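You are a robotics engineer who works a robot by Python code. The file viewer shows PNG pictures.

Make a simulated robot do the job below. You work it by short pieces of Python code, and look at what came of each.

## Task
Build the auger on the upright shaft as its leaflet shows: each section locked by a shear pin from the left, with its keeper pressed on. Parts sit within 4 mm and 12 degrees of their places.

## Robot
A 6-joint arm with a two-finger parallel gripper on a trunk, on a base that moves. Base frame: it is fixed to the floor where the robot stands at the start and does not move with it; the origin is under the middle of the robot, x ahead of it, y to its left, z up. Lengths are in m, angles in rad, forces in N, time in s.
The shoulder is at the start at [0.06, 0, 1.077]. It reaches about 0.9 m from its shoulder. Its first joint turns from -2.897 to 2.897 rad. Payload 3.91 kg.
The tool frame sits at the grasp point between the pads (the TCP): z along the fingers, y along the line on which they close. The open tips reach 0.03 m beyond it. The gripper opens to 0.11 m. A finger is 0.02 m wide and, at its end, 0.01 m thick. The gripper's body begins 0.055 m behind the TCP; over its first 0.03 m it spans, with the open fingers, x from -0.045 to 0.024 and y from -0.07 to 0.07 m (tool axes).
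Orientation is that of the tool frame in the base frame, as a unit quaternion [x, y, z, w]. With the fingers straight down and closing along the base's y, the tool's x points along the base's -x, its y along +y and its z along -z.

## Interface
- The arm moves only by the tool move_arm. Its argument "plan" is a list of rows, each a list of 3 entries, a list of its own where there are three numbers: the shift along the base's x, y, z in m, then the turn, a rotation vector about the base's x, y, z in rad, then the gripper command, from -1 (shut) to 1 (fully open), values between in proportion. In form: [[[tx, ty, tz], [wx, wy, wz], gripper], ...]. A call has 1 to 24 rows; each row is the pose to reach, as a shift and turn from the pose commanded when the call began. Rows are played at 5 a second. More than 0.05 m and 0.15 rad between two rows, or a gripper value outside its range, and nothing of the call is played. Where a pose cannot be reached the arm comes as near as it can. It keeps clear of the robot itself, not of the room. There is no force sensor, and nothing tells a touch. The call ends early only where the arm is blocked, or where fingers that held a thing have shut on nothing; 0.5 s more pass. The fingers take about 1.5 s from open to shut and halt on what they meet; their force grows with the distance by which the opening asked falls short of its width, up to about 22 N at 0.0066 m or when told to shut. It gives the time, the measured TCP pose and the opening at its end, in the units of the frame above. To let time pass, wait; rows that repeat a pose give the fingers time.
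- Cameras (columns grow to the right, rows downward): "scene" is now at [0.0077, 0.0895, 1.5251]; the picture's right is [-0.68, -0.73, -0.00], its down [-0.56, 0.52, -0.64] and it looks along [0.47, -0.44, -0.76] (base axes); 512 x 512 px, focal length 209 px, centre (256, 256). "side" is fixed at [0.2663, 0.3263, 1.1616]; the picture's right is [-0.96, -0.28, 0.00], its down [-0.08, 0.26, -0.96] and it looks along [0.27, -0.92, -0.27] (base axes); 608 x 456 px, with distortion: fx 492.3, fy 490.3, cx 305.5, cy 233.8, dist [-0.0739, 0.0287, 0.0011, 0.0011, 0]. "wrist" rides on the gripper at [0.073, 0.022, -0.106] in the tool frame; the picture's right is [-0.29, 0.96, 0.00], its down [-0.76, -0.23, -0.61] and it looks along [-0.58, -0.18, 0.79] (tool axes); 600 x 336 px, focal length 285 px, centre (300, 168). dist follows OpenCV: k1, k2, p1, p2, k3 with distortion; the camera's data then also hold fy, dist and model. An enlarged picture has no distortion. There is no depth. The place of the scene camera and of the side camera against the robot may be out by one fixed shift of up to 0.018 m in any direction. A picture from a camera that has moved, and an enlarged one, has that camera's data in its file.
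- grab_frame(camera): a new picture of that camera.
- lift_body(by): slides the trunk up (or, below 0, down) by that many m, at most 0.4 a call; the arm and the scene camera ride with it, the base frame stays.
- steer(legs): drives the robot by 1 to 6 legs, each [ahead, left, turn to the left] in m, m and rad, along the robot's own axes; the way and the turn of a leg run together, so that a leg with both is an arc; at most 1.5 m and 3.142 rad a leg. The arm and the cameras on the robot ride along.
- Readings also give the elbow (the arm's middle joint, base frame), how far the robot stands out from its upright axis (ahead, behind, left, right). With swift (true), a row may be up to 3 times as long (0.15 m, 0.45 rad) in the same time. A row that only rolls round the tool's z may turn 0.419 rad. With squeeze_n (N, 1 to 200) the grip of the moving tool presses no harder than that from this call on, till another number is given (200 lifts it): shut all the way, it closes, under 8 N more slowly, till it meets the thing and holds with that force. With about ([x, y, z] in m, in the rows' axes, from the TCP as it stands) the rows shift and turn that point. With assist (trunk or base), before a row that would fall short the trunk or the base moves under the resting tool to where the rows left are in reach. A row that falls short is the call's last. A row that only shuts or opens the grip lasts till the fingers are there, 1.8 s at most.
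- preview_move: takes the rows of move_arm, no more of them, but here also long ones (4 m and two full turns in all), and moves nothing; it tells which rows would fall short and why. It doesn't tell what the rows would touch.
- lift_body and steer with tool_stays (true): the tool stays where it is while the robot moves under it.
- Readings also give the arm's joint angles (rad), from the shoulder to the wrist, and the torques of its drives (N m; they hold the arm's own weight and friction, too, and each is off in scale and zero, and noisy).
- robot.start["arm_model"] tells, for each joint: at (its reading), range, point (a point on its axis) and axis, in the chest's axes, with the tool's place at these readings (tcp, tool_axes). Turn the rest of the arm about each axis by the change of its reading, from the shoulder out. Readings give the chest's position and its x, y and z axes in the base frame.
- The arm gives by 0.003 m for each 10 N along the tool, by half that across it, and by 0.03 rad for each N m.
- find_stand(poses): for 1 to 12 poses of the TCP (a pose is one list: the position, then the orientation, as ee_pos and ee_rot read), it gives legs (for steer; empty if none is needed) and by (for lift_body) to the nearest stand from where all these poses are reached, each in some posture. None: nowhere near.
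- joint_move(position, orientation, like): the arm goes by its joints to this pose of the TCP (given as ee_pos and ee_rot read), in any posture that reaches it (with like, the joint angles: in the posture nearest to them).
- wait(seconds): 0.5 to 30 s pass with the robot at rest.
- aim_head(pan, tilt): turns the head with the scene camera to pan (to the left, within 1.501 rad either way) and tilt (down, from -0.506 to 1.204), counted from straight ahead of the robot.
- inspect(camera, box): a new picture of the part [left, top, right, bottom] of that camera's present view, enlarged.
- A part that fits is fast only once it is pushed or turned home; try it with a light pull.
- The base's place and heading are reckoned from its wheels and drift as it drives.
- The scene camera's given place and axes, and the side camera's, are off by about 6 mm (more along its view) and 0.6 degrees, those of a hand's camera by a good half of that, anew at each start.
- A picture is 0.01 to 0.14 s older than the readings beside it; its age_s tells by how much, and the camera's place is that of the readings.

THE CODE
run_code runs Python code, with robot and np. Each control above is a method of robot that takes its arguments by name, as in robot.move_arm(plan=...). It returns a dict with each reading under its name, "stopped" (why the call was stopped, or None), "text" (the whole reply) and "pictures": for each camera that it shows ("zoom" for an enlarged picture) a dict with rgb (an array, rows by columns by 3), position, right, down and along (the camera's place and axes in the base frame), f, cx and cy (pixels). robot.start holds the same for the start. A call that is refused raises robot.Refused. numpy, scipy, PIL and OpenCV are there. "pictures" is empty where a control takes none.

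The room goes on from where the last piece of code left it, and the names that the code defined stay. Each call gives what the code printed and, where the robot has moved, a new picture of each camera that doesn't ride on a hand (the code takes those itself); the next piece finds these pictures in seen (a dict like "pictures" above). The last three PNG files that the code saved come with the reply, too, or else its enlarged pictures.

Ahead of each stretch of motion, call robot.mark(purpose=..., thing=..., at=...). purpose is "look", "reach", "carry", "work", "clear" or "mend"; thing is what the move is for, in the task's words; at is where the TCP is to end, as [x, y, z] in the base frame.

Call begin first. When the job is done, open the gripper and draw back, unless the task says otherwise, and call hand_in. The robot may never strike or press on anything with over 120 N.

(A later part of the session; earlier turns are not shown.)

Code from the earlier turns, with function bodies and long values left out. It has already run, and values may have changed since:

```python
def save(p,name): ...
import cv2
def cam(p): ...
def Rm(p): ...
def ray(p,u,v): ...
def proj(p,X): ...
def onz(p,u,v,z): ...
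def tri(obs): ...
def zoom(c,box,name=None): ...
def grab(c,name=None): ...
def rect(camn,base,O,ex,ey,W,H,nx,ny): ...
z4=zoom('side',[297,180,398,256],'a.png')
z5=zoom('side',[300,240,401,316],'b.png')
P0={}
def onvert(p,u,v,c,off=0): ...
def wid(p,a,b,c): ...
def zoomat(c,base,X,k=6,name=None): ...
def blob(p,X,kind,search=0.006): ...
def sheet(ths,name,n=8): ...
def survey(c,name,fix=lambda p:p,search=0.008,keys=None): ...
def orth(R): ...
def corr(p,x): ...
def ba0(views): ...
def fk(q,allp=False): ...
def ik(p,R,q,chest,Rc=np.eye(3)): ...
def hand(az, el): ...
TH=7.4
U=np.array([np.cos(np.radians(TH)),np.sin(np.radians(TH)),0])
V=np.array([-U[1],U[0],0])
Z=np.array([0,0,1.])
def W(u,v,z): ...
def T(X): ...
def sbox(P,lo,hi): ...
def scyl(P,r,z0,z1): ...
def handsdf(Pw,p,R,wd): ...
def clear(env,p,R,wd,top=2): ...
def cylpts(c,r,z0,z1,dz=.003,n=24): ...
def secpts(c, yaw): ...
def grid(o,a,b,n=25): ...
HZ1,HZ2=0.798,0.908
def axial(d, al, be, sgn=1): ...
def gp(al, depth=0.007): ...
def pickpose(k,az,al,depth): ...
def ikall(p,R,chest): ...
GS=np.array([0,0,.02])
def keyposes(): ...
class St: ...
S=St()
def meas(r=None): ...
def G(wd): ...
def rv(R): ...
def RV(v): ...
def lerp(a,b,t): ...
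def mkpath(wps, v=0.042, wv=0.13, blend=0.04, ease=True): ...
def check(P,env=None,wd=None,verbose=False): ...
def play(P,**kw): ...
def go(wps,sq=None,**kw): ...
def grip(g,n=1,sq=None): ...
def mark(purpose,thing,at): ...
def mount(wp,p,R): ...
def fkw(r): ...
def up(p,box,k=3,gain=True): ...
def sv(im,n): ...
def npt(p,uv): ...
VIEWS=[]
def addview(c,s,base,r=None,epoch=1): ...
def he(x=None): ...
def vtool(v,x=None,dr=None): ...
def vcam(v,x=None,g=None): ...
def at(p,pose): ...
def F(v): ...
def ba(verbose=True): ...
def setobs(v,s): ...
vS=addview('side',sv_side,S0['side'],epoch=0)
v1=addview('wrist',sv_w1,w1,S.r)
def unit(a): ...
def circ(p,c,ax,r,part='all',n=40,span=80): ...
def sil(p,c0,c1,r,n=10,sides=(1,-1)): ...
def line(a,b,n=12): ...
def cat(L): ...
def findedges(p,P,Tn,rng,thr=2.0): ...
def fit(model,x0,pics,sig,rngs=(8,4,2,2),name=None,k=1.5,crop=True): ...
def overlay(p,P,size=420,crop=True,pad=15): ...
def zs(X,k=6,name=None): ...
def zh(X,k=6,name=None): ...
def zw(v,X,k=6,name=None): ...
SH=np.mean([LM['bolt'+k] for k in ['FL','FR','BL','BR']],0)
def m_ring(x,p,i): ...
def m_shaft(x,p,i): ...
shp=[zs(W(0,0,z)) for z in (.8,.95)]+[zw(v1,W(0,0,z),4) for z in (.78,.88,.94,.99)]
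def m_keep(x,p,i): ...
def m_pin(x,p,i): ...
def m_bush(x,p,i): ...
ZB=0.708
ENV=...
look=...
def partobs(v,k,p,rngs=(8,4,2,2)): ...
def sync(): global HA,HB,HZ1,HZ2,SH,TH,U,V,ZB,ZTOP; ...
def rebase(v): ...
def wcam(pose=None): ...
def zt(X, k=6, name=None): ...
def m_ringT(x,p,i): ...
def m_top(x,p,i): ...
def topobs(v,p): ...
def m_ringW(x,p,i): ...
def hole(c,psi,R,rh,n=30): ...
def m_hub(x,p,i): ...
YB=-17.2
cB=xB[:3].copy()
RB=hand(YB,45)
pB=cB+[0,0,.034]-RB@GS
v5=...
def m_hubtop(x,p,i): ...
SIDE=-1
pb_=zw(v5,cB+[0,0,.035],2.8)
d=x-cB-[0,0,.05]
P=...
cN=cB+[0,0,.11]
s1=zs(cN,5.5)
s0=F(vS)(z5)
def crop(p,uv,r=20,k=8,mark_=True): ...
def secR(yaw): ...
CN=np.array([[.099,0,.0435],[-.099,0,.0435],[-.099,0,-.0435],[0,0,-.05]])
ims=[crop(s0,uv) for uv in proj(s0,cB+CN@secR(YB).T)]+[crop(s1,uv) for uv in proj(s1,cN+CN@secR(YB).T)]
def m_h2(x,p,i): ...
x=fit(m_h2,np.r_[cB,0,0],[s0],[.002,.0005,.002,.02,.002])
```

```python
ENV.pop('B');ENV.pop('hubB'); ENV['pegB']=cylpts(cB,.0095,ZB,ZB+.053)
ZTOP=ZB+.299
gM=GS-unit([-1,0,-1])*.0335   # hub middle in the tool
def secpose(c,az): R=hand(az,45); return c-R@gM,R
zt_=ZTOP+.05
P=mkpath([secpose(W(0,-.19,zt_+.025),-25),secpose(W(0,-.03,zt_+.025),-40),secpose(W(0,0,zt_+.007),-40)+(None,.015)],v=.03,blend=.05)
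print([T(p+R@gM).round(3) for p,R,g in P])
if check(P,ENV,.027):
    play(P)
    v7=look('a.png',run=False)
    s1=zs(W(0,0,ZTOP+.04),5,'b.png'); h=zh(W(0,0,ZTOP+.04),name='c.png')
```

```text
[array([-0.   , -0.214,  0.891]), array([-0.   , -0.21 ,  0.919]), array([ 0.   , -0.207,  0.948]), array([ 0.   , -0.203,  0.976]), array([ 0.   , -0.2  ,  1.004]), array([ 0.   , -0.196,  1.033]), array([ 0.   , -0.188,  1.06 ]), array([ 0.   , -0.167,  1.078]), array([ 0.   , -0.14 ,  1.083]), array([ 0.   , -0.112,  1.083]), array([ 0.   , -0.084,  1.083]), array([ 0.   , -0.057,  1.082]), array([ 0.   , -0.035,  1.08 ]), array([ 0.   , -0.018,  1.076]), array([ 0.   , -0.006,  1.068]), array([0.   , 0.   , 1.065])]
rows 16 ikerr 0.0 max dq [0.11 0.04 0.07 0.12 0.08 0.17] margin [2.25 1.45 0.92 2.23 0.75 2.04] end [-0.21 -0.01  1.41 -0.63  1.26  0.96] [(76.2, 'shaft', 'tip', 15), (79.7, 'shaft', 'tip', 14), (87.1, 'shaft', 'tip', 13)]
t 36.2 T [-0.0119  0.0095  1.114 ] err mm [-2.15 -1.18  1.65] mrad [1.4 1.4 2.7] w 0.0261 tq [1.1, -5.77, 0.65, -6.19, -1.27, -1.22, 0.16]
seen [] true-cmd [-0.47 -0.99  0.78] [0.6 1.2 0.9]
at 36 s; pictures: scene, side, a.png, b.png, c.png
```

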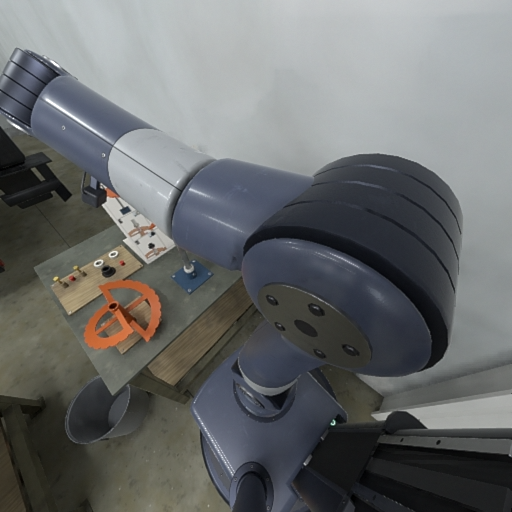

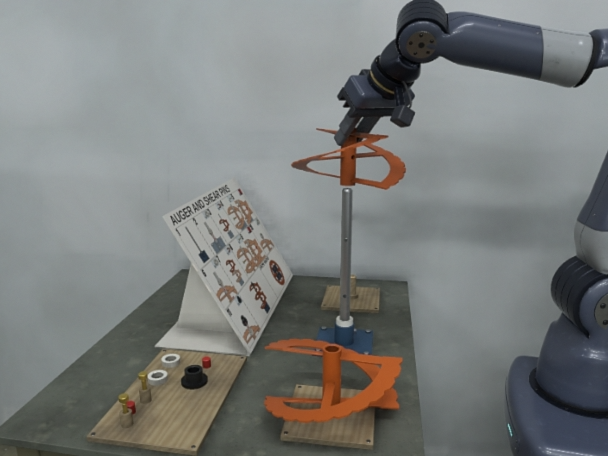

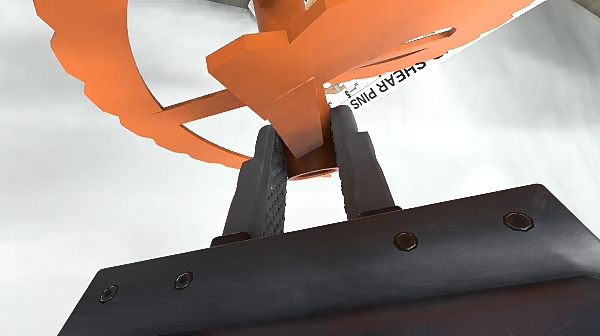

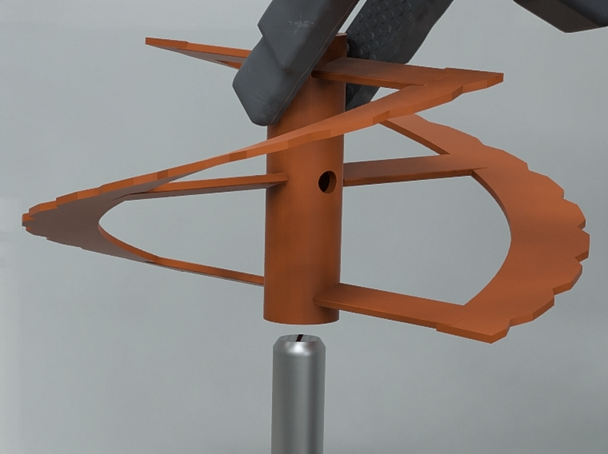

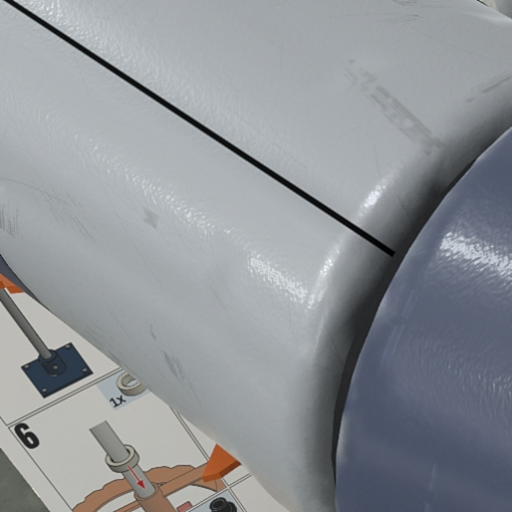

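```python
def hole2(c,a,psi,R=.0136,rh=.004):
    P,Tn=hole(np.zeros(3),psi,R,rh); Q=RV(np.cross(Z,a)); return c+P@Q.T,Tn@Q.T
def m_h3(x,p,i):
    c=W(*x[:3]);a=unit(x[3]*U+x[4]*V+Z); return [sil(p,c-a*.048,c+a*.02,.0136,40),circ(p,c-a*.05,a,.0136,'near'),hole2(c,a,x[5])]
x=fit(m_h3,[0,0,zt_+.007,0,0,np.radians(140)],[s1],[.002,.001,.002,.02,.003,.1],name='a.png');print(x[:3]*1000,zt_,x[3:5],np.degrees(x[5])-180,fit.sd)
p,R=vtool(v7); print(T(p+R@(gM+unit([1,0,1])*.05))*1000, R@unit([-1,0,-1]))
p,R=fkw(S.r); print(T(p+R@(gM+unit([1,0,1])*.05))*1000)
```

```text
[  -0.643    -2.3632 1064.9444] 1.0577126195010726 [-0.003   0.0008] -40.11155798056808 [0.0001 0.0006 0.0001 0.0011 0.0027 0.0045]
[  -0.6854   -0.8418 1015.4754] [ 0.0012 -0.0006  1.    ]
[  -1.8867   -0.2061 1014.7938]
at 36 s; pictures: a.png
```

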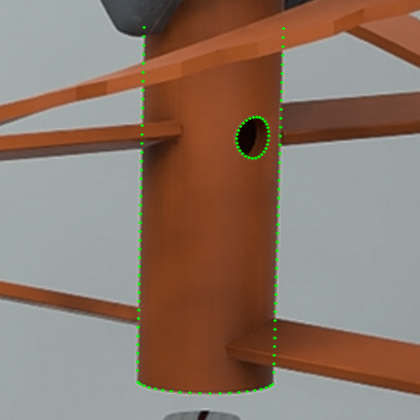

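```python
rebase(v7); S.p=S.p+.0003*U
def shiftof(p0,p1,box):
    a=cv2.cvtColor(p0['rgb'],cv2.COLOR_RGB2HSV)[...,1].astype(np.float32); b=cv2.cvtColor(p1['rgb'],cv2.COLOR_RGB2HSV)[...,1].astype(np.float32)
    t=a[box[1]:box[3],box[0]:box[2]]; m=cv2.matchTemplate(b,t,cv2.TM_CCOEFF_NORMED); _,mx,_,l=cv2.minMaxLoc(m); return np.array(l)-box[:2],mx
wA=grab('wrist')
P=mkpath([secpose(W(0,0,zt_+.002),-40)+(None,.005),secpose(W(0,0,zt_-.025),-42)+(None,.007)],blend=.002)
play(P); wB=grab('wrist'); sft,mx=shiftof(wA,wB,[195,25,250,85]); print(sft,mx)
if np.abs(sft).max()<8:
    P=mkpath([secpose(W(0,0,zt_-.12),-55)+(None,.016),secpose(W(0,0,HZ1+.02),TH-90)+(None,.02),secpose(W(0,0,HZ1+.002),TH-90)+(None,.008)],blend=.005)
    if check(P,ENV,.027): play(P)
    wB=grab('wrist','a.png'); print(shiftof(wA,wB,[195,25,250,85]))
    v8=look('a.png',run=False)
    s1=zs(W(0,0,HZ1),6,'c.png')
```

```text
t 38.1 T [-0.0087  0.0109  1.0798] err mm [ 0.53  0.25 -0.55] mrad [-2.5 -0.9 -4.8] w 0.0261 tq [0.68, -5.85, 0.22, -5.93, -1.47, -1.18, 0.17]
[0 0] 0.9968133568763733
rows 15 ikerr 0.0 max dq [0.01 0.06 0.03 0.03 0.03 0.11] margin [2.57 1.46 0.99 2.03 0.69 0.92] end [-0.29  0.49  1.64 -0.81  1.29  2.08] [(3.7, 'shaft', 'tip', 6), (3.7, 'shaft', 'tip', 7), (3.7, 'shaft', 'tip', 8)]
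t 41.3 T [0.     0.014  0.8525] err mm [ 0.02 -0.11 -0.85] mrad [-2.4 -1.3 -5.1] w 0.0261 tq [0.03, -10.95, 0.69, -4.02, -1.13, 0.43, 0.11]
(array([-2,  3]), 0.9950565695762634)
seen ['nailB_BR'] true-cmd [ 0.46 -0.52 -1.5 ] [-4.  -1.3 -6.7]
at 41 s; pictures: scene, side, a.png, b.png, c.png
```

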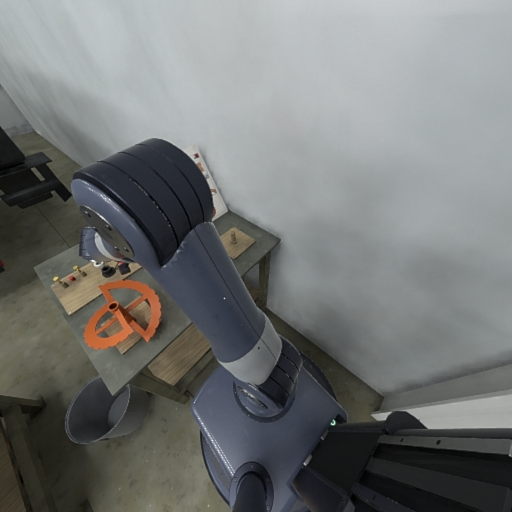

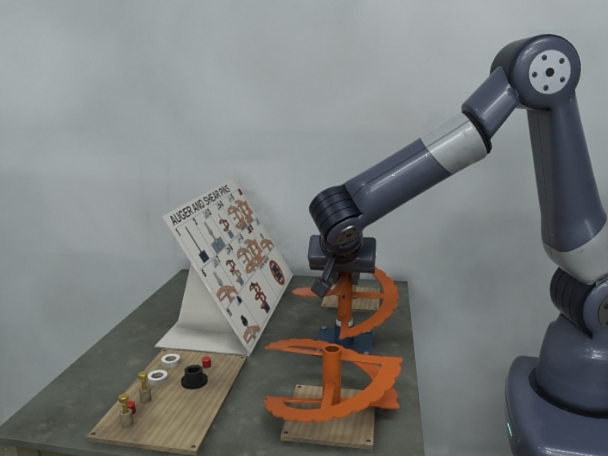

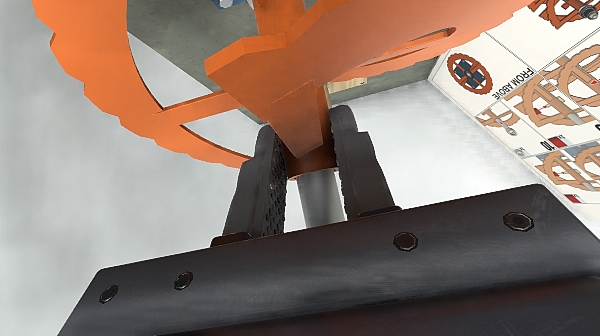

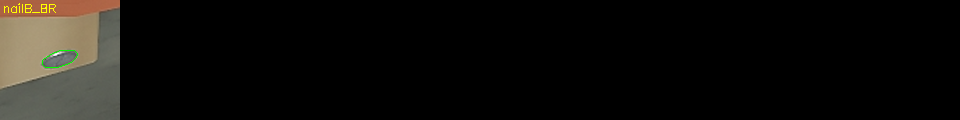

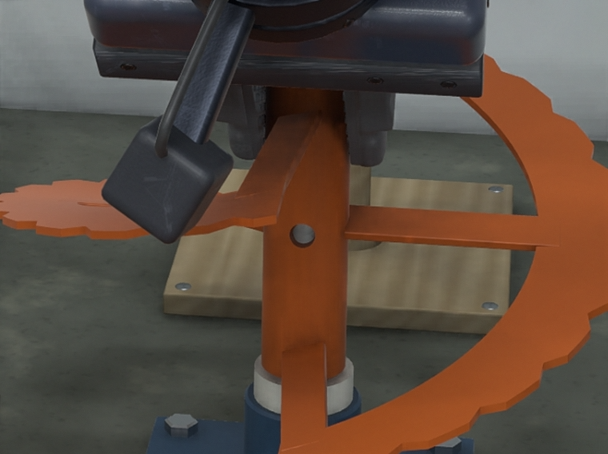

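```python
ims=[]
for zc,pics in [(HZ2,[F(vS)(z4),F(v1)(shp[4])]),(HZ1,[F(vS)(shp[0]),F(v1)(shp[2])])]:
    x=fit(lambda x,p,i:[hole(W(0,0,x[0]),x[1],.0095,x[2])],[zc,np.radians(TH+90),.0036],pics,[.002,.1,.001]); print(x[0]-zc,np.degrees(x[1])-90,TH,x[2]); ims+=fit.ims
x=fit(m_h3,[0,0,HZ1,0,0,np.radians(TH+90)],[s1],[.002,.0003,.002,.02,.003,.1]);print(x[:3]*1000,HZ1,x[3:5],np.degrees(x[5])-90,fit.sd); ims+=fit.ims
c=onz(s1,276,216,HZ1+.0435); print(T(c),np.degrees(np.arctan2(-T(c)[0],T(c)[1])))
uv=proj(s1,W(0,.0995,HZ1+.0435))[0]; print(uv); ims.append(cv2.resize(crop(s1,uv),(420,420)))
sheet(ims,'a.png',3)
```

```text
0.0013325994948419906 9.17300200319383 7.337500051798984 0.003533533436473486
0.0011966695362196633 9.103348178689615 7.337500051798984 0.003507116344031658
[  0.0919  -0.1349 805.7523] 0.8037126195010726 [ 0.0053 -0.0004] 7.428182714050749 [0.     0.0003 0.0001 0.001  0.0018 0.0036]
[0.0011 0.0973 0.8472] -0.6643545130799551
[279.2944 219.1878]
at 41 s; pictures: a.png
```

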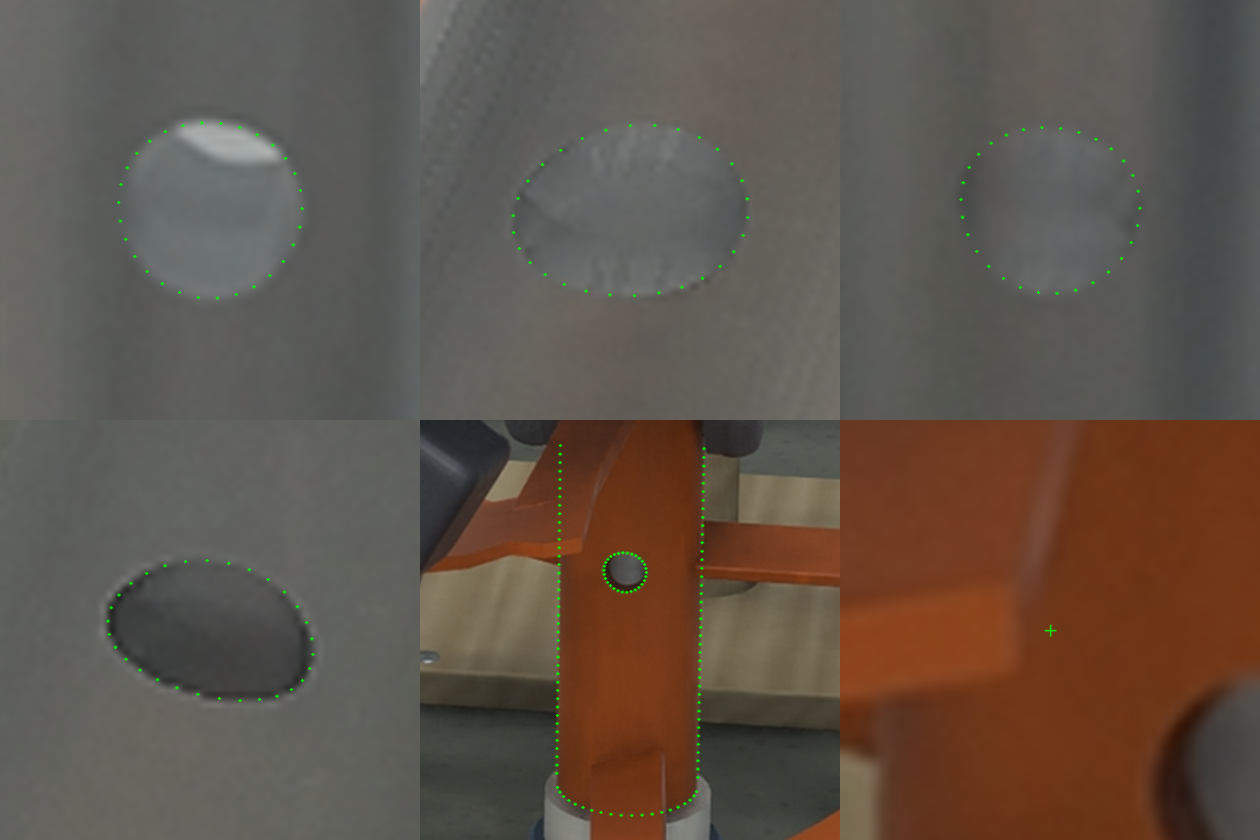

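```python
VIEWS[:]=[v for v in VIEWS if v['obs'] and v is not v8]
_sync=sync
def sync():
    global HZ1,HZ2,ZTOP,SH
    _sync(); HZ1=ZB+.0961;HZ2=ZB+.2061;ZTOP=ZB+.299; SH=SH-.0002*U
sync()
ENV['sec1']=secpts(W(0,0,HZ1),TH+90); ENV['hub1']=cylpts(SH,.0136,HZ1-.05,HZ1+.05)
ps,Rs2=secpose(W(0,0,HZ1-.0005),TH-90+.3)
pg,Rg=pickpose('pin1',-30,45,.0065)
P1=[(ps,Rs2,-1),(ps,Rs2,G(.044))]
play(P1[:1]); mark('clear','auger section',ps-.06*Rs2[:,2])
g0=S.g;S.g=G(.044)
P=mkpath([(ps-.06*Rs2[:,2]+[0,0,.012],None,None,.025),(W(.12,.19,.92),hand(-55,45),G(.035)),(pg+[-.015,.005,.06],Rg,G(.028)),(pg+[0,0,.018],Rg,G(.028),.02)],blend=.04,v=.04)
S.g=g0
if check(P,ENV):
    play(P1[1:]+P[:3]); mark('reach','shear pin',pg); play(P[3:])
    v9=look('a.png',run=False)
    ims=[]
    for k in ['pin1','pin2']:
        x=partobs(v9,k,zw(v9,P0[k]-[0,0,.012],3.5),rngs=(12,6,3,2)); print(k,(x-P0[k])*1000,fit.rms); ims+=fit.ims
    s1=zs(W(0,0,HZ1),6,'c.png'); sheet(ims,'b.png',2)
```

```text
t 41.8 T [-0.0002  0.0141  0.852 ] err mm [-0.11 -0.08  0.05] mrad [-2.7 -3.8 -1.6] w 0.0261 tq [-0.08, -9.48, 0.66, -3.22, -0.82, 0.66, 0.17]
rows 15 ikerr 0.0 max dq [0.05 0.08 0.09 0.02 0.07 0.08] margin [2.28 0.97 0.71 2.05 0.56 0.91] end [-0.54  1.09  0.74 -0.81  1.03  1.41] [(8.5, 'hub1', 'tip', 0), (13.6, 'shaft', 'tip', 1), (14.1, 'pin1', 'tip', 14)]
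t 43.4 T [0.0045 0.0582 0.8989] err mm [-0.58  2.12 -0.21] mrad [-3.5 -0.6 -6.2] w 0.0439 tq [1.27, -8.92, 0.49, -2.77, -0.88, 0.29, 0.17]
t 46.8 T [0.2784 0.259  0.7988] err mm [-0.37  0.41  1.16] mrad [-1.4  2.1 -0.3] w 0.0285 tq [0.72, -17.24, 0.45, -3.66, -0.83, -0.21, 0.18]
seen ['nailT_FR', 'nailT_BR'] true-cmd [0.41 0.5  1.18] [-1.7  0.8  0.9]
pin1 [ 0.3777 -0.9414  1.3849] 0.5966725120831265
pin2 [ 0.0976 -0.5984  1.6573] 0.3189612985201889
at 47 s; pictures: scene, side, a.png, c.png, b.png
```

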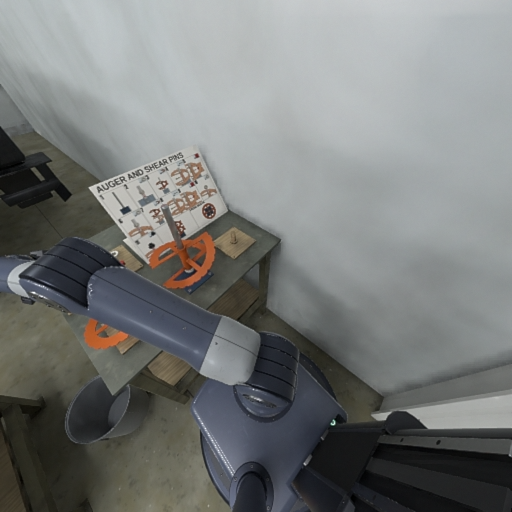

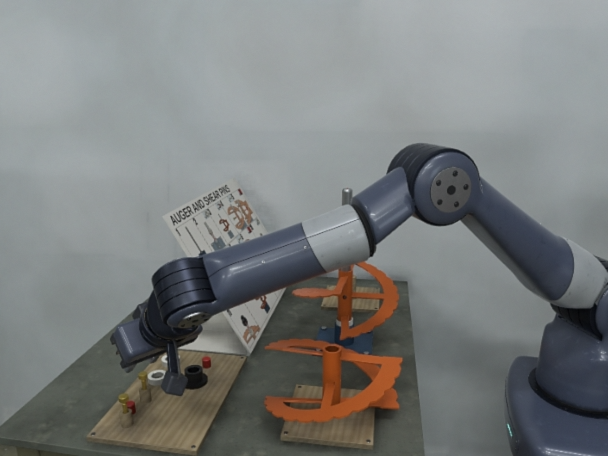

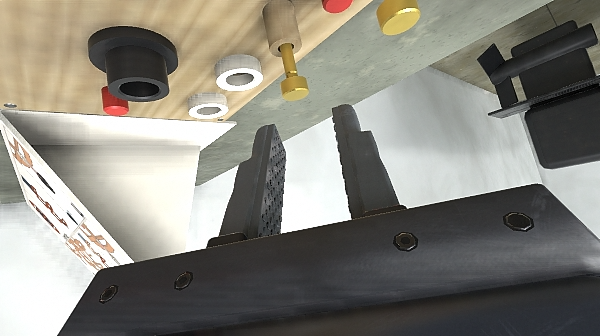

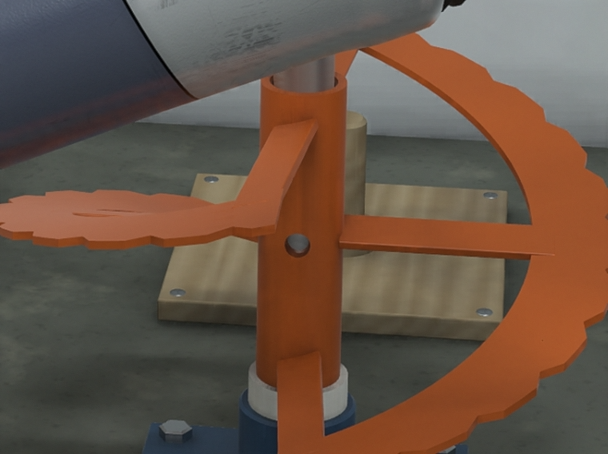

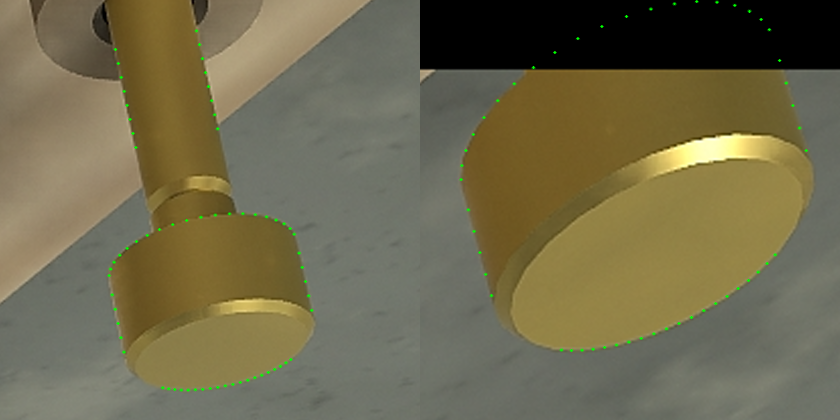

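```python
for k in ['ring2','ring3']:
    x=partobs(v9,k,zw(v9,P0[k]-[0,0,.005],4),rngs=(12,6,3,2)); print(k,(x-P0[k])*1000,fit.rms)
ba(False); sync(); p,R=vtool(v9); print((p-S.p)*1000,rv(R@S.R.T)*1000); rebase(v9)
x=fit(m_h3,[0,0,HZ1,0,0,np.radians(TH+90)],[F(vS)(s1)],[.002,.0003,.002,.02,.003,.1]);print('hub',x[:3]*1000,HZ1,x[3:5],np.degrees(x[5])-90,TH)
pg,Rg=pickpose('pin1',-30,45,.0068)
P=mkpath([(pg,Rg,G(.024))],v=.010)
if play(P+[(pg,Rg,-1)]):
    gP=gp(45,.0068); A0=unit([-1,0,-1])
    def m_pinT(x,p,i):
        c=x[:3];a=RV(np.array([.7071,0,-.7071])*x[3]+np.array([0,1,0])*x[4])@A0
        return [circ(p,c,a,.0064,'far',span=50),circ(p,c-a*.0071,a,.007,'near',span=60),sil(p,c-a*.016,c-a*PL,.0031,16)]
    PL=.025; pz=zt(gP-A0*.02,3,'a.png'); x=fit(m_pinT,np.r_[gP,0,0],[pz],[.001]*3+[.03,.03]);print(x,gP,fit.sd)
    mark('carry','shear pin',W(0,.0207,HZ1)-axial(-V,45,30)@gP)
    go([(pg+[0,0,.045],Rg)],v=.014)
    PL=.044; pz=zt(gP-A0*.024,2.8,'b.png'); xp=fit(m_pinT,np.r_[gP,0,0],[pz],[.001]*3+[.03,.03],name='c.png');print(xp,gP,fit.sd); pzPin=pz
```

```text
ring2 [-0.2269 -0.5773  1.7437] 0.3989381380712795
ring3 [-0.2675 -0.6246  1.7488] 0.3948751818012284
cost 20.5 {'he': array([ 1.05, -3.51,  4.74,  3.43,  0.4 , -2.2 ]), 'sm': array([ 6.38, -8.  , -7.51, -1.27,  0.23, -2.41]), 'dr': array([ 1.39, -4.58, -0.97]), 'ff': array([4.31, 0.84])} fing 0.9
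8 wrist 6 [ 0.   0.3 -1.3  0.3  0.   0.5] []
[ 0.4384  0.8135 -0.1605] [-1.399   0.8477  1.4132]
hub [  0.1532  -0.1314 804.9249] 0.8052691047628775 [0.0075 0.0017] 8.282083932620154 7.320584318824901
t 48.2 T [0.2772 0.2578 0.7799] err mm [-1.21 -0.72  0.19] mrad [-3.4  4.5  0.5] w 0.0123 tq [1.12, -17.41, 0.75, -3.91, -0.76, -0.16, 0.19]
[ 0.0049 -0.      0.0247 -0.008   0.0077] [0.0052 0.     0.0252] [0.0002 0.0001 0.0004 0.0022 0.0045]
t 49.6 T [0.2764 0.2591 0.8262] err mm [-2.11  0.48  1.49] mrad [-3.9  2.7  0.7] w 0.0123 tq [0.48, -16.74, 0.56, -4.63, -0.82, -0.2, 0.11]
[ 0.0047 -0.0002  0.0255 -0.0047 -0.0155] [0.0052 0.     0.0252] [0.0002 0.0001 0.0004 0.0013 0.0046]
at 50 s; pictures: scene, side, a.png, b.png, c.png
```

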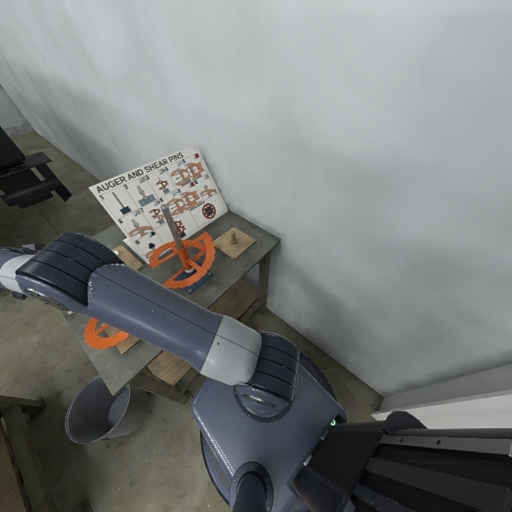

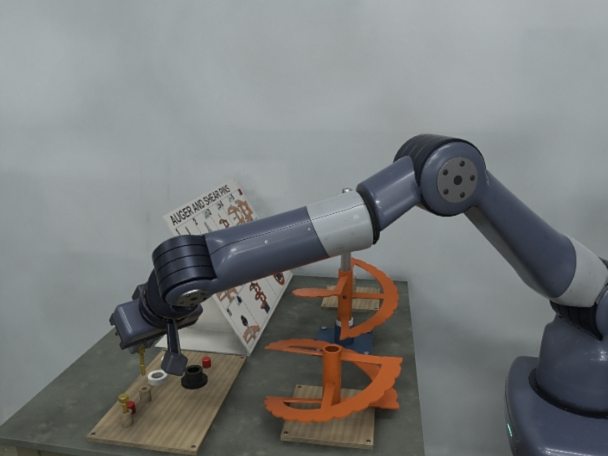

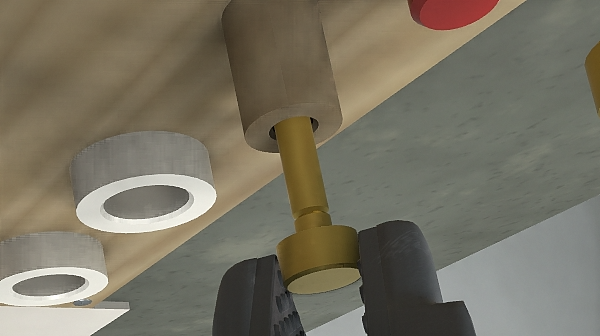

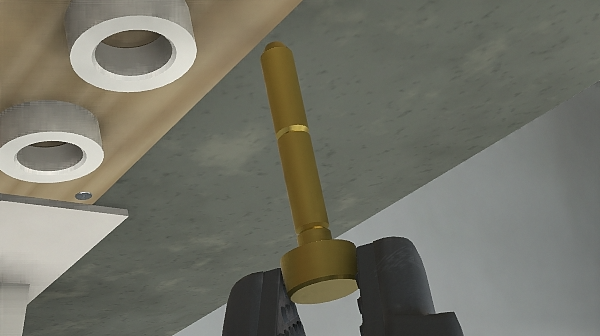

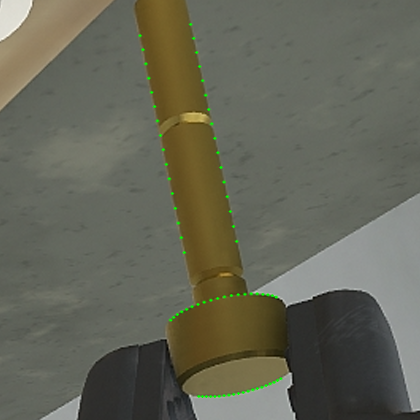

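```python
v10=look('a.png',run=False)
for k in ['ring2','ring3']:
    x=partobs(v10,k,zw(v10,P0[k]-[0,0,.005],4),rngs=(12,6,3,2))
ba(False);sync(); pT,RT=vtool(v10); print((pT-S.p)*1000,rv(RT@S.R.T)*1000)
def intool(p,pT,RT): return at(p,(RT.T@(p['position']-pT),RT.T@Rm(p)))
def pinax(x): return RV(np.array([.7071,0,-.7071])*x[3]+np.array([0,1,0])*x[4])@A0
def m_pinF(x,p,i):
    c=x[:3];a=pinax(x);L=x[5];r=x[6]
    o=[sil(p,c-a*.013,c-a*.028,r,10),sil(p,c-a*.033,c-a*(L-.003),r,10),circ(p,c-a*L,a,x[7],'near',n=16,span=60)]
    if i==0: o+=[circ(p,c,a,.0064,'far',span=50),circ(p,c-a*.0071,a,.007,'near',span=60)]
    return o
sp=intool(zs(pT+RT@(gP-A0*.025)),pT,RT)
xp=fit(m_pinF,np.r_[xp[:5],.049,.0031,.0017],[pzPin,sp],[.001]*3+[.03,.03,.001,.0003,.0005],name='a.png');print(xp,fit.sd,'tip',xp[:3]-pinax(xp)*xp[5])
def pinpose(tip,be=30,xp_=None,dirn=None):
    x=xp if xp_ is None else xp_; a=pinax(x); R=axial(-V,45,be); R=RV(np.cross(R@a,V if dirn is None else dirn))@R
    return np.array(tip)-R@(x[:3]-a*x[5]),R
ENV.pop('pin1')
for be in (24,28,32,36):
    print(be,[clear(ENV,*pinpose(W(0,v_,HZ1),be),.0125,3) for v_ in (.019,-.0283)])
```

```text
seen ['nailT_FR', 'nailT_BR'] true-cmd [-1.17  0.23  1.19] [-3.9  2.2  0.5]
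cost 20.8 {'he': array([ 1.06, -3.52,  4.73,  3.36,  0.42, -2.18]), 'sm': array([ 6.34, -8.  , -7.56, -1.23,  0.22, -2.42]), 'dr': array([ 1.4 , -4.56, -0.93]), 'ff': array([4.31, 0.84])} fing 0.8
9 wrist 4 [-0.1 -0.2 -0.3  0.6 -0.1 -0.1] []
[-1.2818  0.0794  0.8875] [-3.2844  2.1918  0.3837]
[ 0.0052 -0.      0.0247 -0.0056 -0.0061  0.0488  0.0031  0.0018] [0.     0.     0.0001 0.0009 0.0022 0.0001 0.     0.0001] tip [0.0395 0.0003 0.0594]
24 [[(5.2, 'A', 'wrist'), (6.5, 'A', 'body'), (14.2, 'sec1', 'fing')], [(0.4, 'hub1', 'tip'), (3.4, 'sec1', 'body'), (4.3, 'shaft', 'tip')]]
28 [[(11.0, 'A', 'wrist'), (11.6, 'A', 'body'), (12.8, 'sec1', 'fing')], [(0.7, 'hub1', 'tip'), (4.4, 'shaft', 'tip'), (5.8, 'sec1', 'body')]]
32 [[(11.4, 'sec1', 'fing'), (17.0, 'A', 'body'), (17.0, 'A', 'wrist')], [(0.9, 'hub1', 'tip'), (4.5, 'shaft', 'tip'), (6.9, 'sec1', 'box')]]
36 [[(9.9, 'sec1', 'fing'), (17.2, 'sec1', 'tip'), (22.3, 'A', 'body')], [(1.2, 'hub1', 'tip'), (4.6, 'sec1', 'box'), (4.7, 'shaft', 'tip')]]
at 50 s; pictures: b.png, a.png
```

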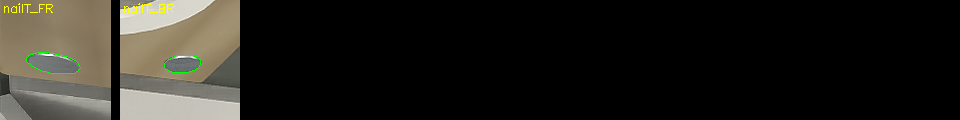

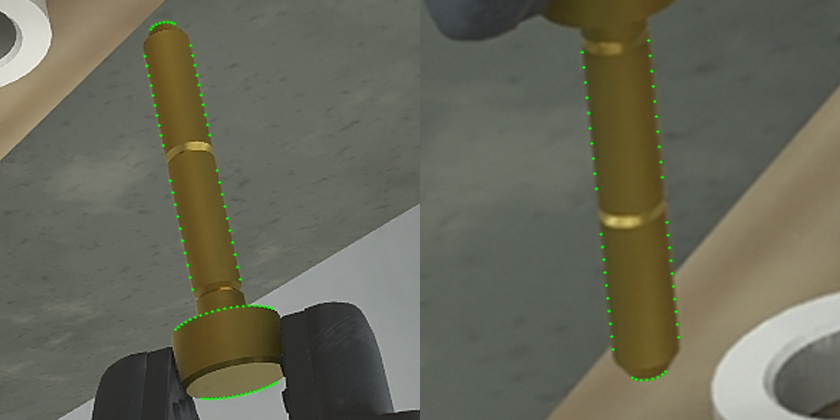

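```python
from scipy.spatial import cKDTree
def heldclear(P,pts,rad,env):
    o=[]
    for n,E in env.items():
        t=cKDTree(E)
        for i,(p,R,g) in enumerate(P): o.append((round((t.query(p+pts@R.T)[0].min()-rad)*1000,1),n,i))
    return sorted(o)[:4]
rebase(v10)
BE=31
pp,Rp=pinpose(W(0,.019,HZ1),BE)
tipT=xp[:3]-pinax(xp)*xp[5]
Rm1=lerp((S.p,S.R,0),(pp,Rp,0),.55)[1]
P=mkpath([(W(.11,.17,.955),Rm1),pinpose(W(-.045,.035,HZ1+.115),BE),pinpose(W(-.028,.022,HZ1+.016),BE)+(None,.025),(pp,Rp,None,.010)],blend=.035)
print(heldclear(P,line(xp[:3],tipT)[0],.0031,ENV))
if check(P,ENV,.0125,verbose=True):
    play(P)
    v11=look('a.png',run=False)
    s1=zs(W(0,0.02,HZ1),6,'b.png'); pw=zw(v11,W(0,.025,HZ1),3,'c.png')
```

```text
[(np.float64(2.8), 'hub1', 22), (np.float64(3.4), 'hub1', 21), (np.float64(6.7), 'shaft', 22), (np.float64(7.5), 'hub1', 20)]
0 [0.2672 0.2533 0.8333] [-0.5495  1.0171  0.7794 -0.8001  1.0812  1.3192] 0.0 (66.7, 'pin2', 'tip', 0)
1 [0.2473 0.2427 0.8488] [-0.5544  0.9493  0.8647 -0.8249  1.1032  1.2259] 0.0 (88.5, 'pin2', 'tip', 1)
2 [0.2273 0.2321 0.8642] [-0.5599  0.8839  0.9447 -0.8512  1.1264  1.1316] 0.0 (89.8, 'A', 'camr', 2)
3 [0.2073 0.2216 0.8797] [-0.566   0.82    1.0209 -0.879   1.1502  1.0364] 0.0 (86.2, 'A', 'camr', 3)
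4 [0.1874 0.211  0.8951] [-0.5726  0.757   1.0943 -0.9082  1.1737  0.9403] 0.0 (88.2, 'A', 'camr', 4)
5 [0.1674 0.2004 0.9106] [-0.5797  0.6941  1.1655 -0.9386  1.1968  0.843 ] 0.0 (92.8, 'hubA', 'camr', 5)
6 [0.1474 0.1898 0.926 ] [-0.5872  0.6311  1.2349 -0.97    1.2189  0.7443] 0.0 (98.9, 'hubA', 'camr', 6)
7 [0.1273 0.1793 0.9408] [-0.5953  0.5677  1.3044 -1.0027  1.2391  0.6455] 0.0 (106.4, 'A', 'body', 7)
8 [0.1058 0.1691 0.9493] [-0.6059  0.5074  1.3869 -1.0406  1.2505  0.5621] 0.0 (108.6, 'A', 'body', 8)
9 [0.0826 0.1593 0.9503] [-0.6196  0.4516  1.4846 -1.0842  1.2534  0.4985] 0.0 (100.7, 'hubA', 'body', 9)
10 [0.0582 0.1498 0.9464] [-0.6363  0.4002  1.5907 -1.1308  1.2528  0.4486] 0.0 (89.2, 'sec1', 'tip', 10)
11 [0.0339 0.1403 0.9423] [-0.6544  0.3496  1.6951 -1.1764  1.2545  0.3989] 0.0 (74.9, 'sec1', 'tip', 11)
12 [0.0096 0.1309 0.9383] [-0.6742  0.2993  1.7976 -1.2203  1.2585  0.3482] 0.0 (63.9, 'sec1', 'tip', 12)
13 [-0.0148  0.1214  0.9342] [-0.6962  0.249   1.8984 -1.2618  1.2649  0.2962] 0.0 (57.0, 'sec1', 'tip', 13)
14 [-0.0387  0.1116  0.9279] [-0.7194  0.2036  2.0004 -1.3032  1.2705  0.2501] 0.0 (54.8, 'sec1', 'tip', 14)
15 [-0.0518  0.1024  0.9044] [-0.7229  0.2242  2.0896 -1.3601  1.2493  0.2888] 0.0 (44.9, 'sec1', 'tip', 15)
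16 [-0.0488  0.0989  0.8805] [-0.7067  0.2917  2.1141 -1.4039  1.221   0.3775] 0.0 (30.1, 'sec1', 'tip', 16)
17 [-0.0447  0.0958  0.8574] [-0.6898  0.3649  2.1278 -1.4489  1.1978  0.4677] 0.0 (14.3, 'sec1', 'tip', 17)
18 [-0.0395  0.0932  0.8383] [-0.6722  0.4312  2.1296 -1.49    1.1808  0.5397] 0.0 (10.8, 'sec1', 'tip', 18)
19 [-0.0323  0.0914  0.8255] [-0.6539  0.4817  2.1189 -1.5219  1.1685  0.5821] 0.0 (13.5, 'sec1', 'fing', 19)
20 [-0.0242  0.0903  0.8193] [-0.6369  0.5118  2.1004 -1.5413  1.1594  0.5943] 0.0 (12.4, 'sec1', 'fing', 20)
21 [-0.0159  0.0894  0.8146] [-0.621   0.5372  2.0801 -1.5573  1.1513  0.5997] 0.0 (12.1, 'sec1', 'fing', 21)
22 [-0.0118  0.089   0.8123] [-0.6133  0.5498  2.0698 -1.5649  1.1474  0.6021] 0.0 (11.8, 'sec1', 'fing', 22)
rows 23 ikerr 0.0 max dq [0.02 0.07 0.11 0.06 0.03 0.1 ] margin [2.14 1.   0.52 1.3  0.74 1.64] end [-0.61  0.55  2.07 -1.56  1.15  0.6 ] [(10.8, 'sec1', 'tip', 18), (11.8, 'sec1', 'fing', 22), (12.1, 'sec1', 'fing', 21)]
t 55.3 T [-0.0128  0.0887  0.8114] err mm [-0.92 -0.46 -0.85] mrad [ 3.6 -3.7  2. ] w 0.0123 tq [0.86, -8.02, 0.7, -0.94, -0.76, 0.98, 0.15]
seen ['boltFL'] true-cmd [ 0.07 -0.74 -1.21] [ 3.6 -4.2  1.8]
at 55 s; pictures: scene, side, a.png, b.png, c.png
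```

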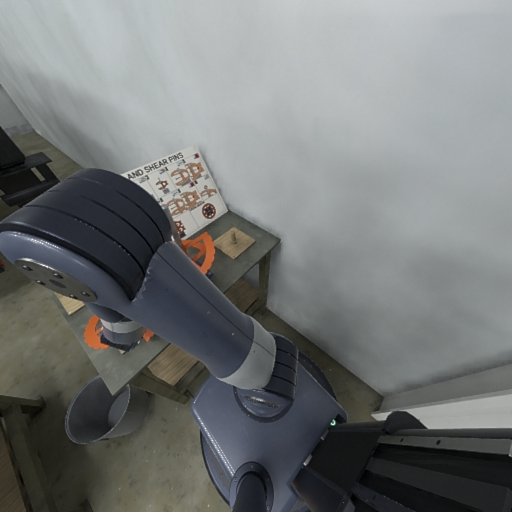

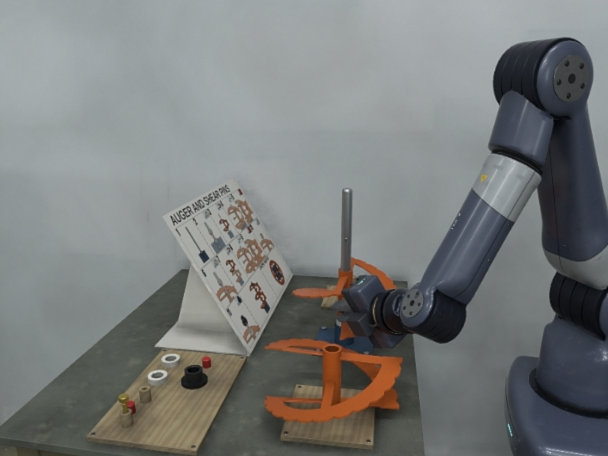

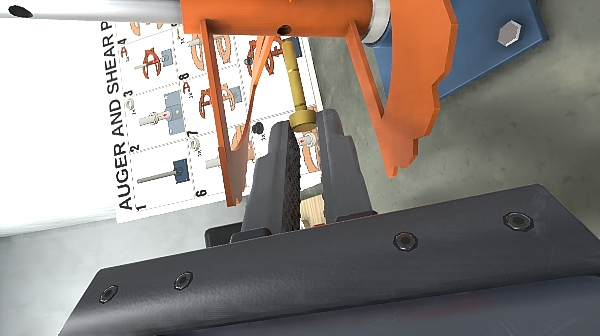

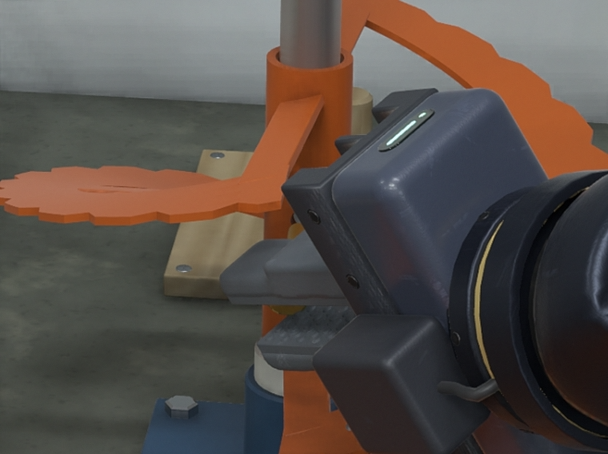

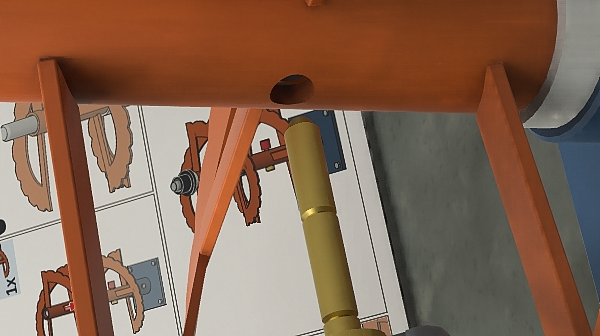

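```python
def locate(v,pics,prims,name='a.png',sig=(.0008,.002),rngs=(10,5,3,2)):
    p0,R0=vtool(v); pics=[F(v)(p) for p in pics]; cache=[cat(prims(p,i)) for i,p in enumerate(pics)]
    def model(x,p,i):
        P,Tn=cache[i]; Q=RV(-x[3:]); return [(p0+(P-p0-x[:3])@Q.T,Tn@Q.T)]
    x=fit(model,np.zeros(6),pics,[sig[0]]*3+[sig[1]]*3,rngs=rngs,crop=False)
    sheet([overlay(p,cat(model(x,p,i))[0],720,False,0)[150:570] for i,p in enumerate(pics)],name,2)
    print('corr',(x*1000).round(2),'sd',(fit.sd*1000).round(2),'rms',round(fit.rms,2)); return p0+x[:3],RV(x[3:])@R0
def prL(p,i):
    c=W(0,0,HZ1-.0003)
    if i==0: return [hole(c,np.radians(TH+90.5),.0136,.004),sil(p,c-Z*.033,c-Z*.01,.0136,10,(-1,)),sil(p,c+Z*.02,c+Z*.036,.0136,10,(-1,))]
    if i==1: return [circ(p,c-Z*.05,Z,.0136,(-80,0)),circ(p,c-Z*.06,Z,.016,(-80,0)),circ(p,c-Z*.05,Z,.016,(-110,-60),n=20)]
    if i==2: return [hole(W(0,0,HZ2-.0003),np.radians(TH+90),.0095,.0035),sil(p,c+Z*.06,c+Z*.1,.0095,20,(-1,))]
pics=[zw(v11,W(0,.012,HZ1),4),zw(v11,W(0,.012,HZ1-.055),5),zw(v11,W(0,.008,HZ2-.015),4)]
pT,RT=locate(v11,pics,prL)
x=fit(lambda x,p,i:m_pinF(np.r_[x,xp[5:]],p,i),xp[:5],[zt(gP-A0*.024,2.8)],[.0002]*3+[.01,.01],name='b.png'); print(x,xp[:5],x[:3]-pinax(x)*xp[5],tipT)
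print('tip',T(pT+RT@tipT)*1000,'head',T(pT+RT@xp[:3])*1000,HZ1-.0003,(pT-S.p)*1000,rv(RT@S.R.T)*1000)
c=onz(s1,281,202,HZ1+.0435); print(T(c))
```

```text
corr [ 0.21  0.71  0.55 -0.69  2.26  1.8 ] sd [0.1  0.03 0.05 0.28 0.52 1.24] rms 0.68
[ 0.0054  0.      0.0242 -0.0065  0.0026] [ 0.0052 -0.      0.0247 -0.0056 -0.0061] [0.04   0.0003 0.0587] [0.0395 0.0003 0.0594]
tip [  0.5419  18.9971 804.5166] head [  0.3665  67.8183 804.6457] 0.8050365483050459 [ 0.2804 -0.0287 -0.6624] [ 2.9246 -1.9724  3.5889]
[-0.0006  0.1028  0.8488]
at 55 s; pictures: a.png, b.png
```

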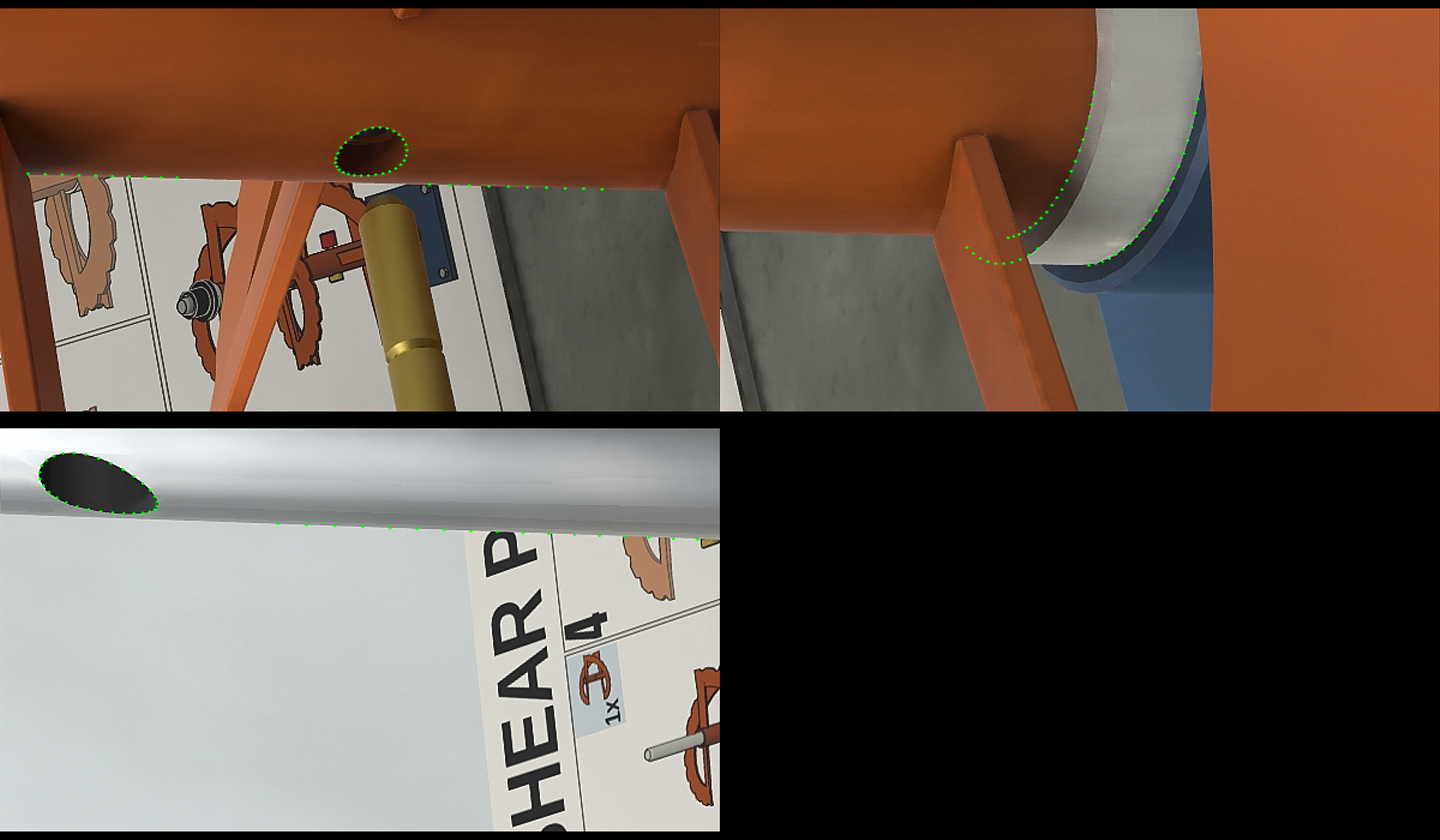

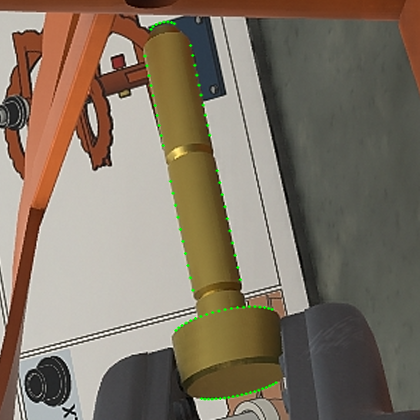

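```python
VIEWS.remove(v11) if False else None
VIEWS[:]=[v for v in VIEWS if v is not v11]
S.p,S.R=pT,RT; hz=HZ1-.0003
mark('work','shear pin',pinpose(W(0,-.0285,hz),BE)[0])
P=mkpath([pinpose(W(0,.016,hz),BE)+(None,.003),pinpose(W(0,.004,hz),BE)+(None,.004),pinpose(W(0,-.018,hz),BE)+(None,.005)],blend=.001)
play(P)
pz=zt(gP-A0*.016,2.8,'a.png'); grab('wrist','b.png'); s1=zs(W(0,0.02,HZ1),4,'c.png')
```

```text
t 57.7 T [-0.0116  0.0525  0.8111] err mm [ 0.16  0.54 -0.85] mrad [ 5.8 -2.  -9.1] w 0.0123 tq [1.33, -7.79, 0.71, -1.54, -0.67, 0.93, 0.18]
at 58 s; pictures: scene, side, a.png, b.png, c.png
```

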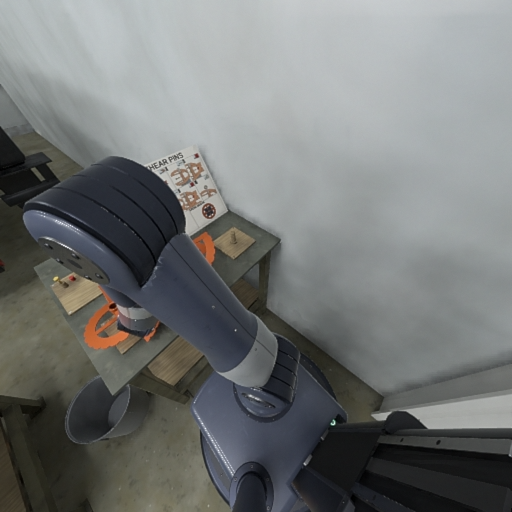

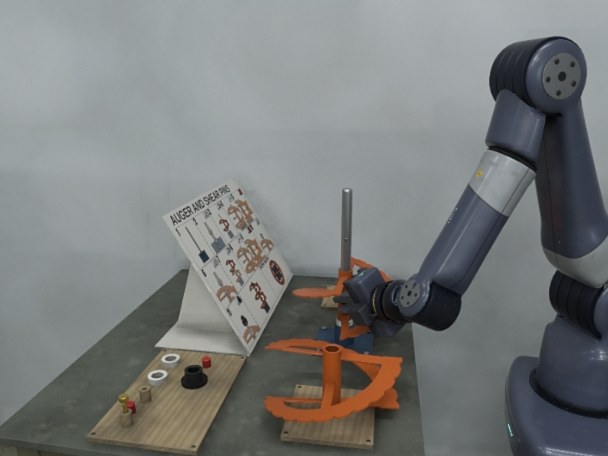

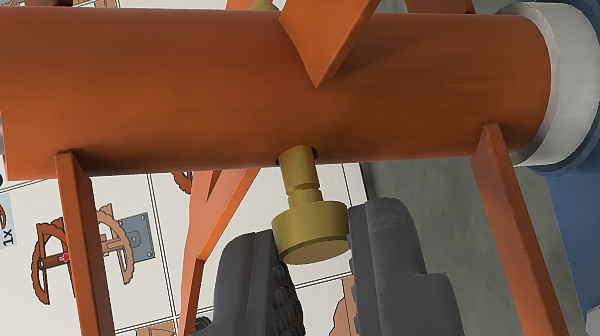

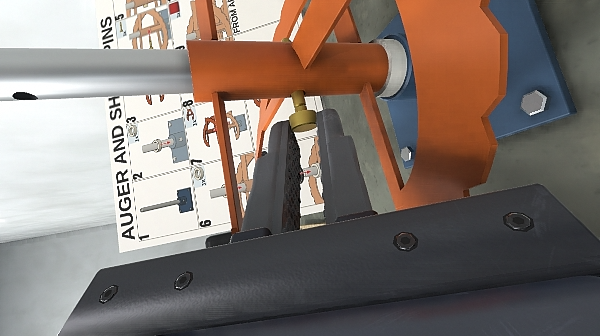

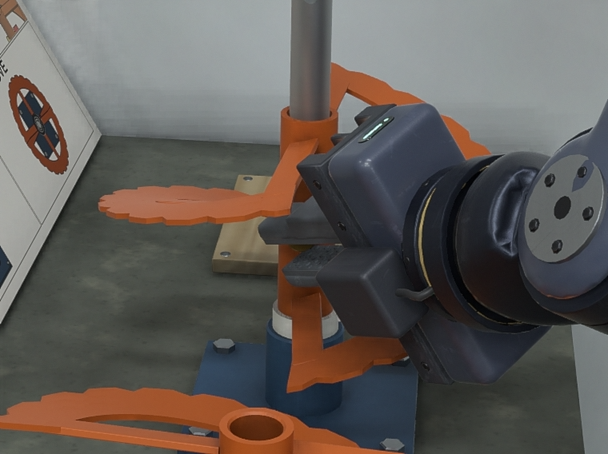

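```python
play(mkpath([pinpose(W(0,-.0310,hz),BE)],v=.003))
pzH=zt(gP-A0*.022,2.8,'a.png'); grab('wrist','b.png')
def m_head(x,p,i):
    c=x[:3];a=pinax(x); return [circ(p,c,a,.0064,'far',span=50),circ(p,c,a,.0064,'near',span=50),circ(p,c-a*.0071,a,.007,'near',span=60)]
x=fit(m_head,xp[:5],[pzH],[.001]*3+[.02,.02],name='c.png'); print((x[:3]-xp[:3])@A0*1000,x)
```

```text
t 59.0 T [-0.0133  0.0403  0.8117] err mm [-1.69  1.13 -0.25] mrad [ 2.8 -5.3 -3. ] w 0.0123 tq [2.63, -6.94, 0.29, -0.77, -0.16, 1.48, 0.09]
-0.19468676858460457 [ 0.0048 -0.0001  0.0253  0.0096  0.0126]
at 59 s; pictures: scene, side, a.png, b.png, c.png
```

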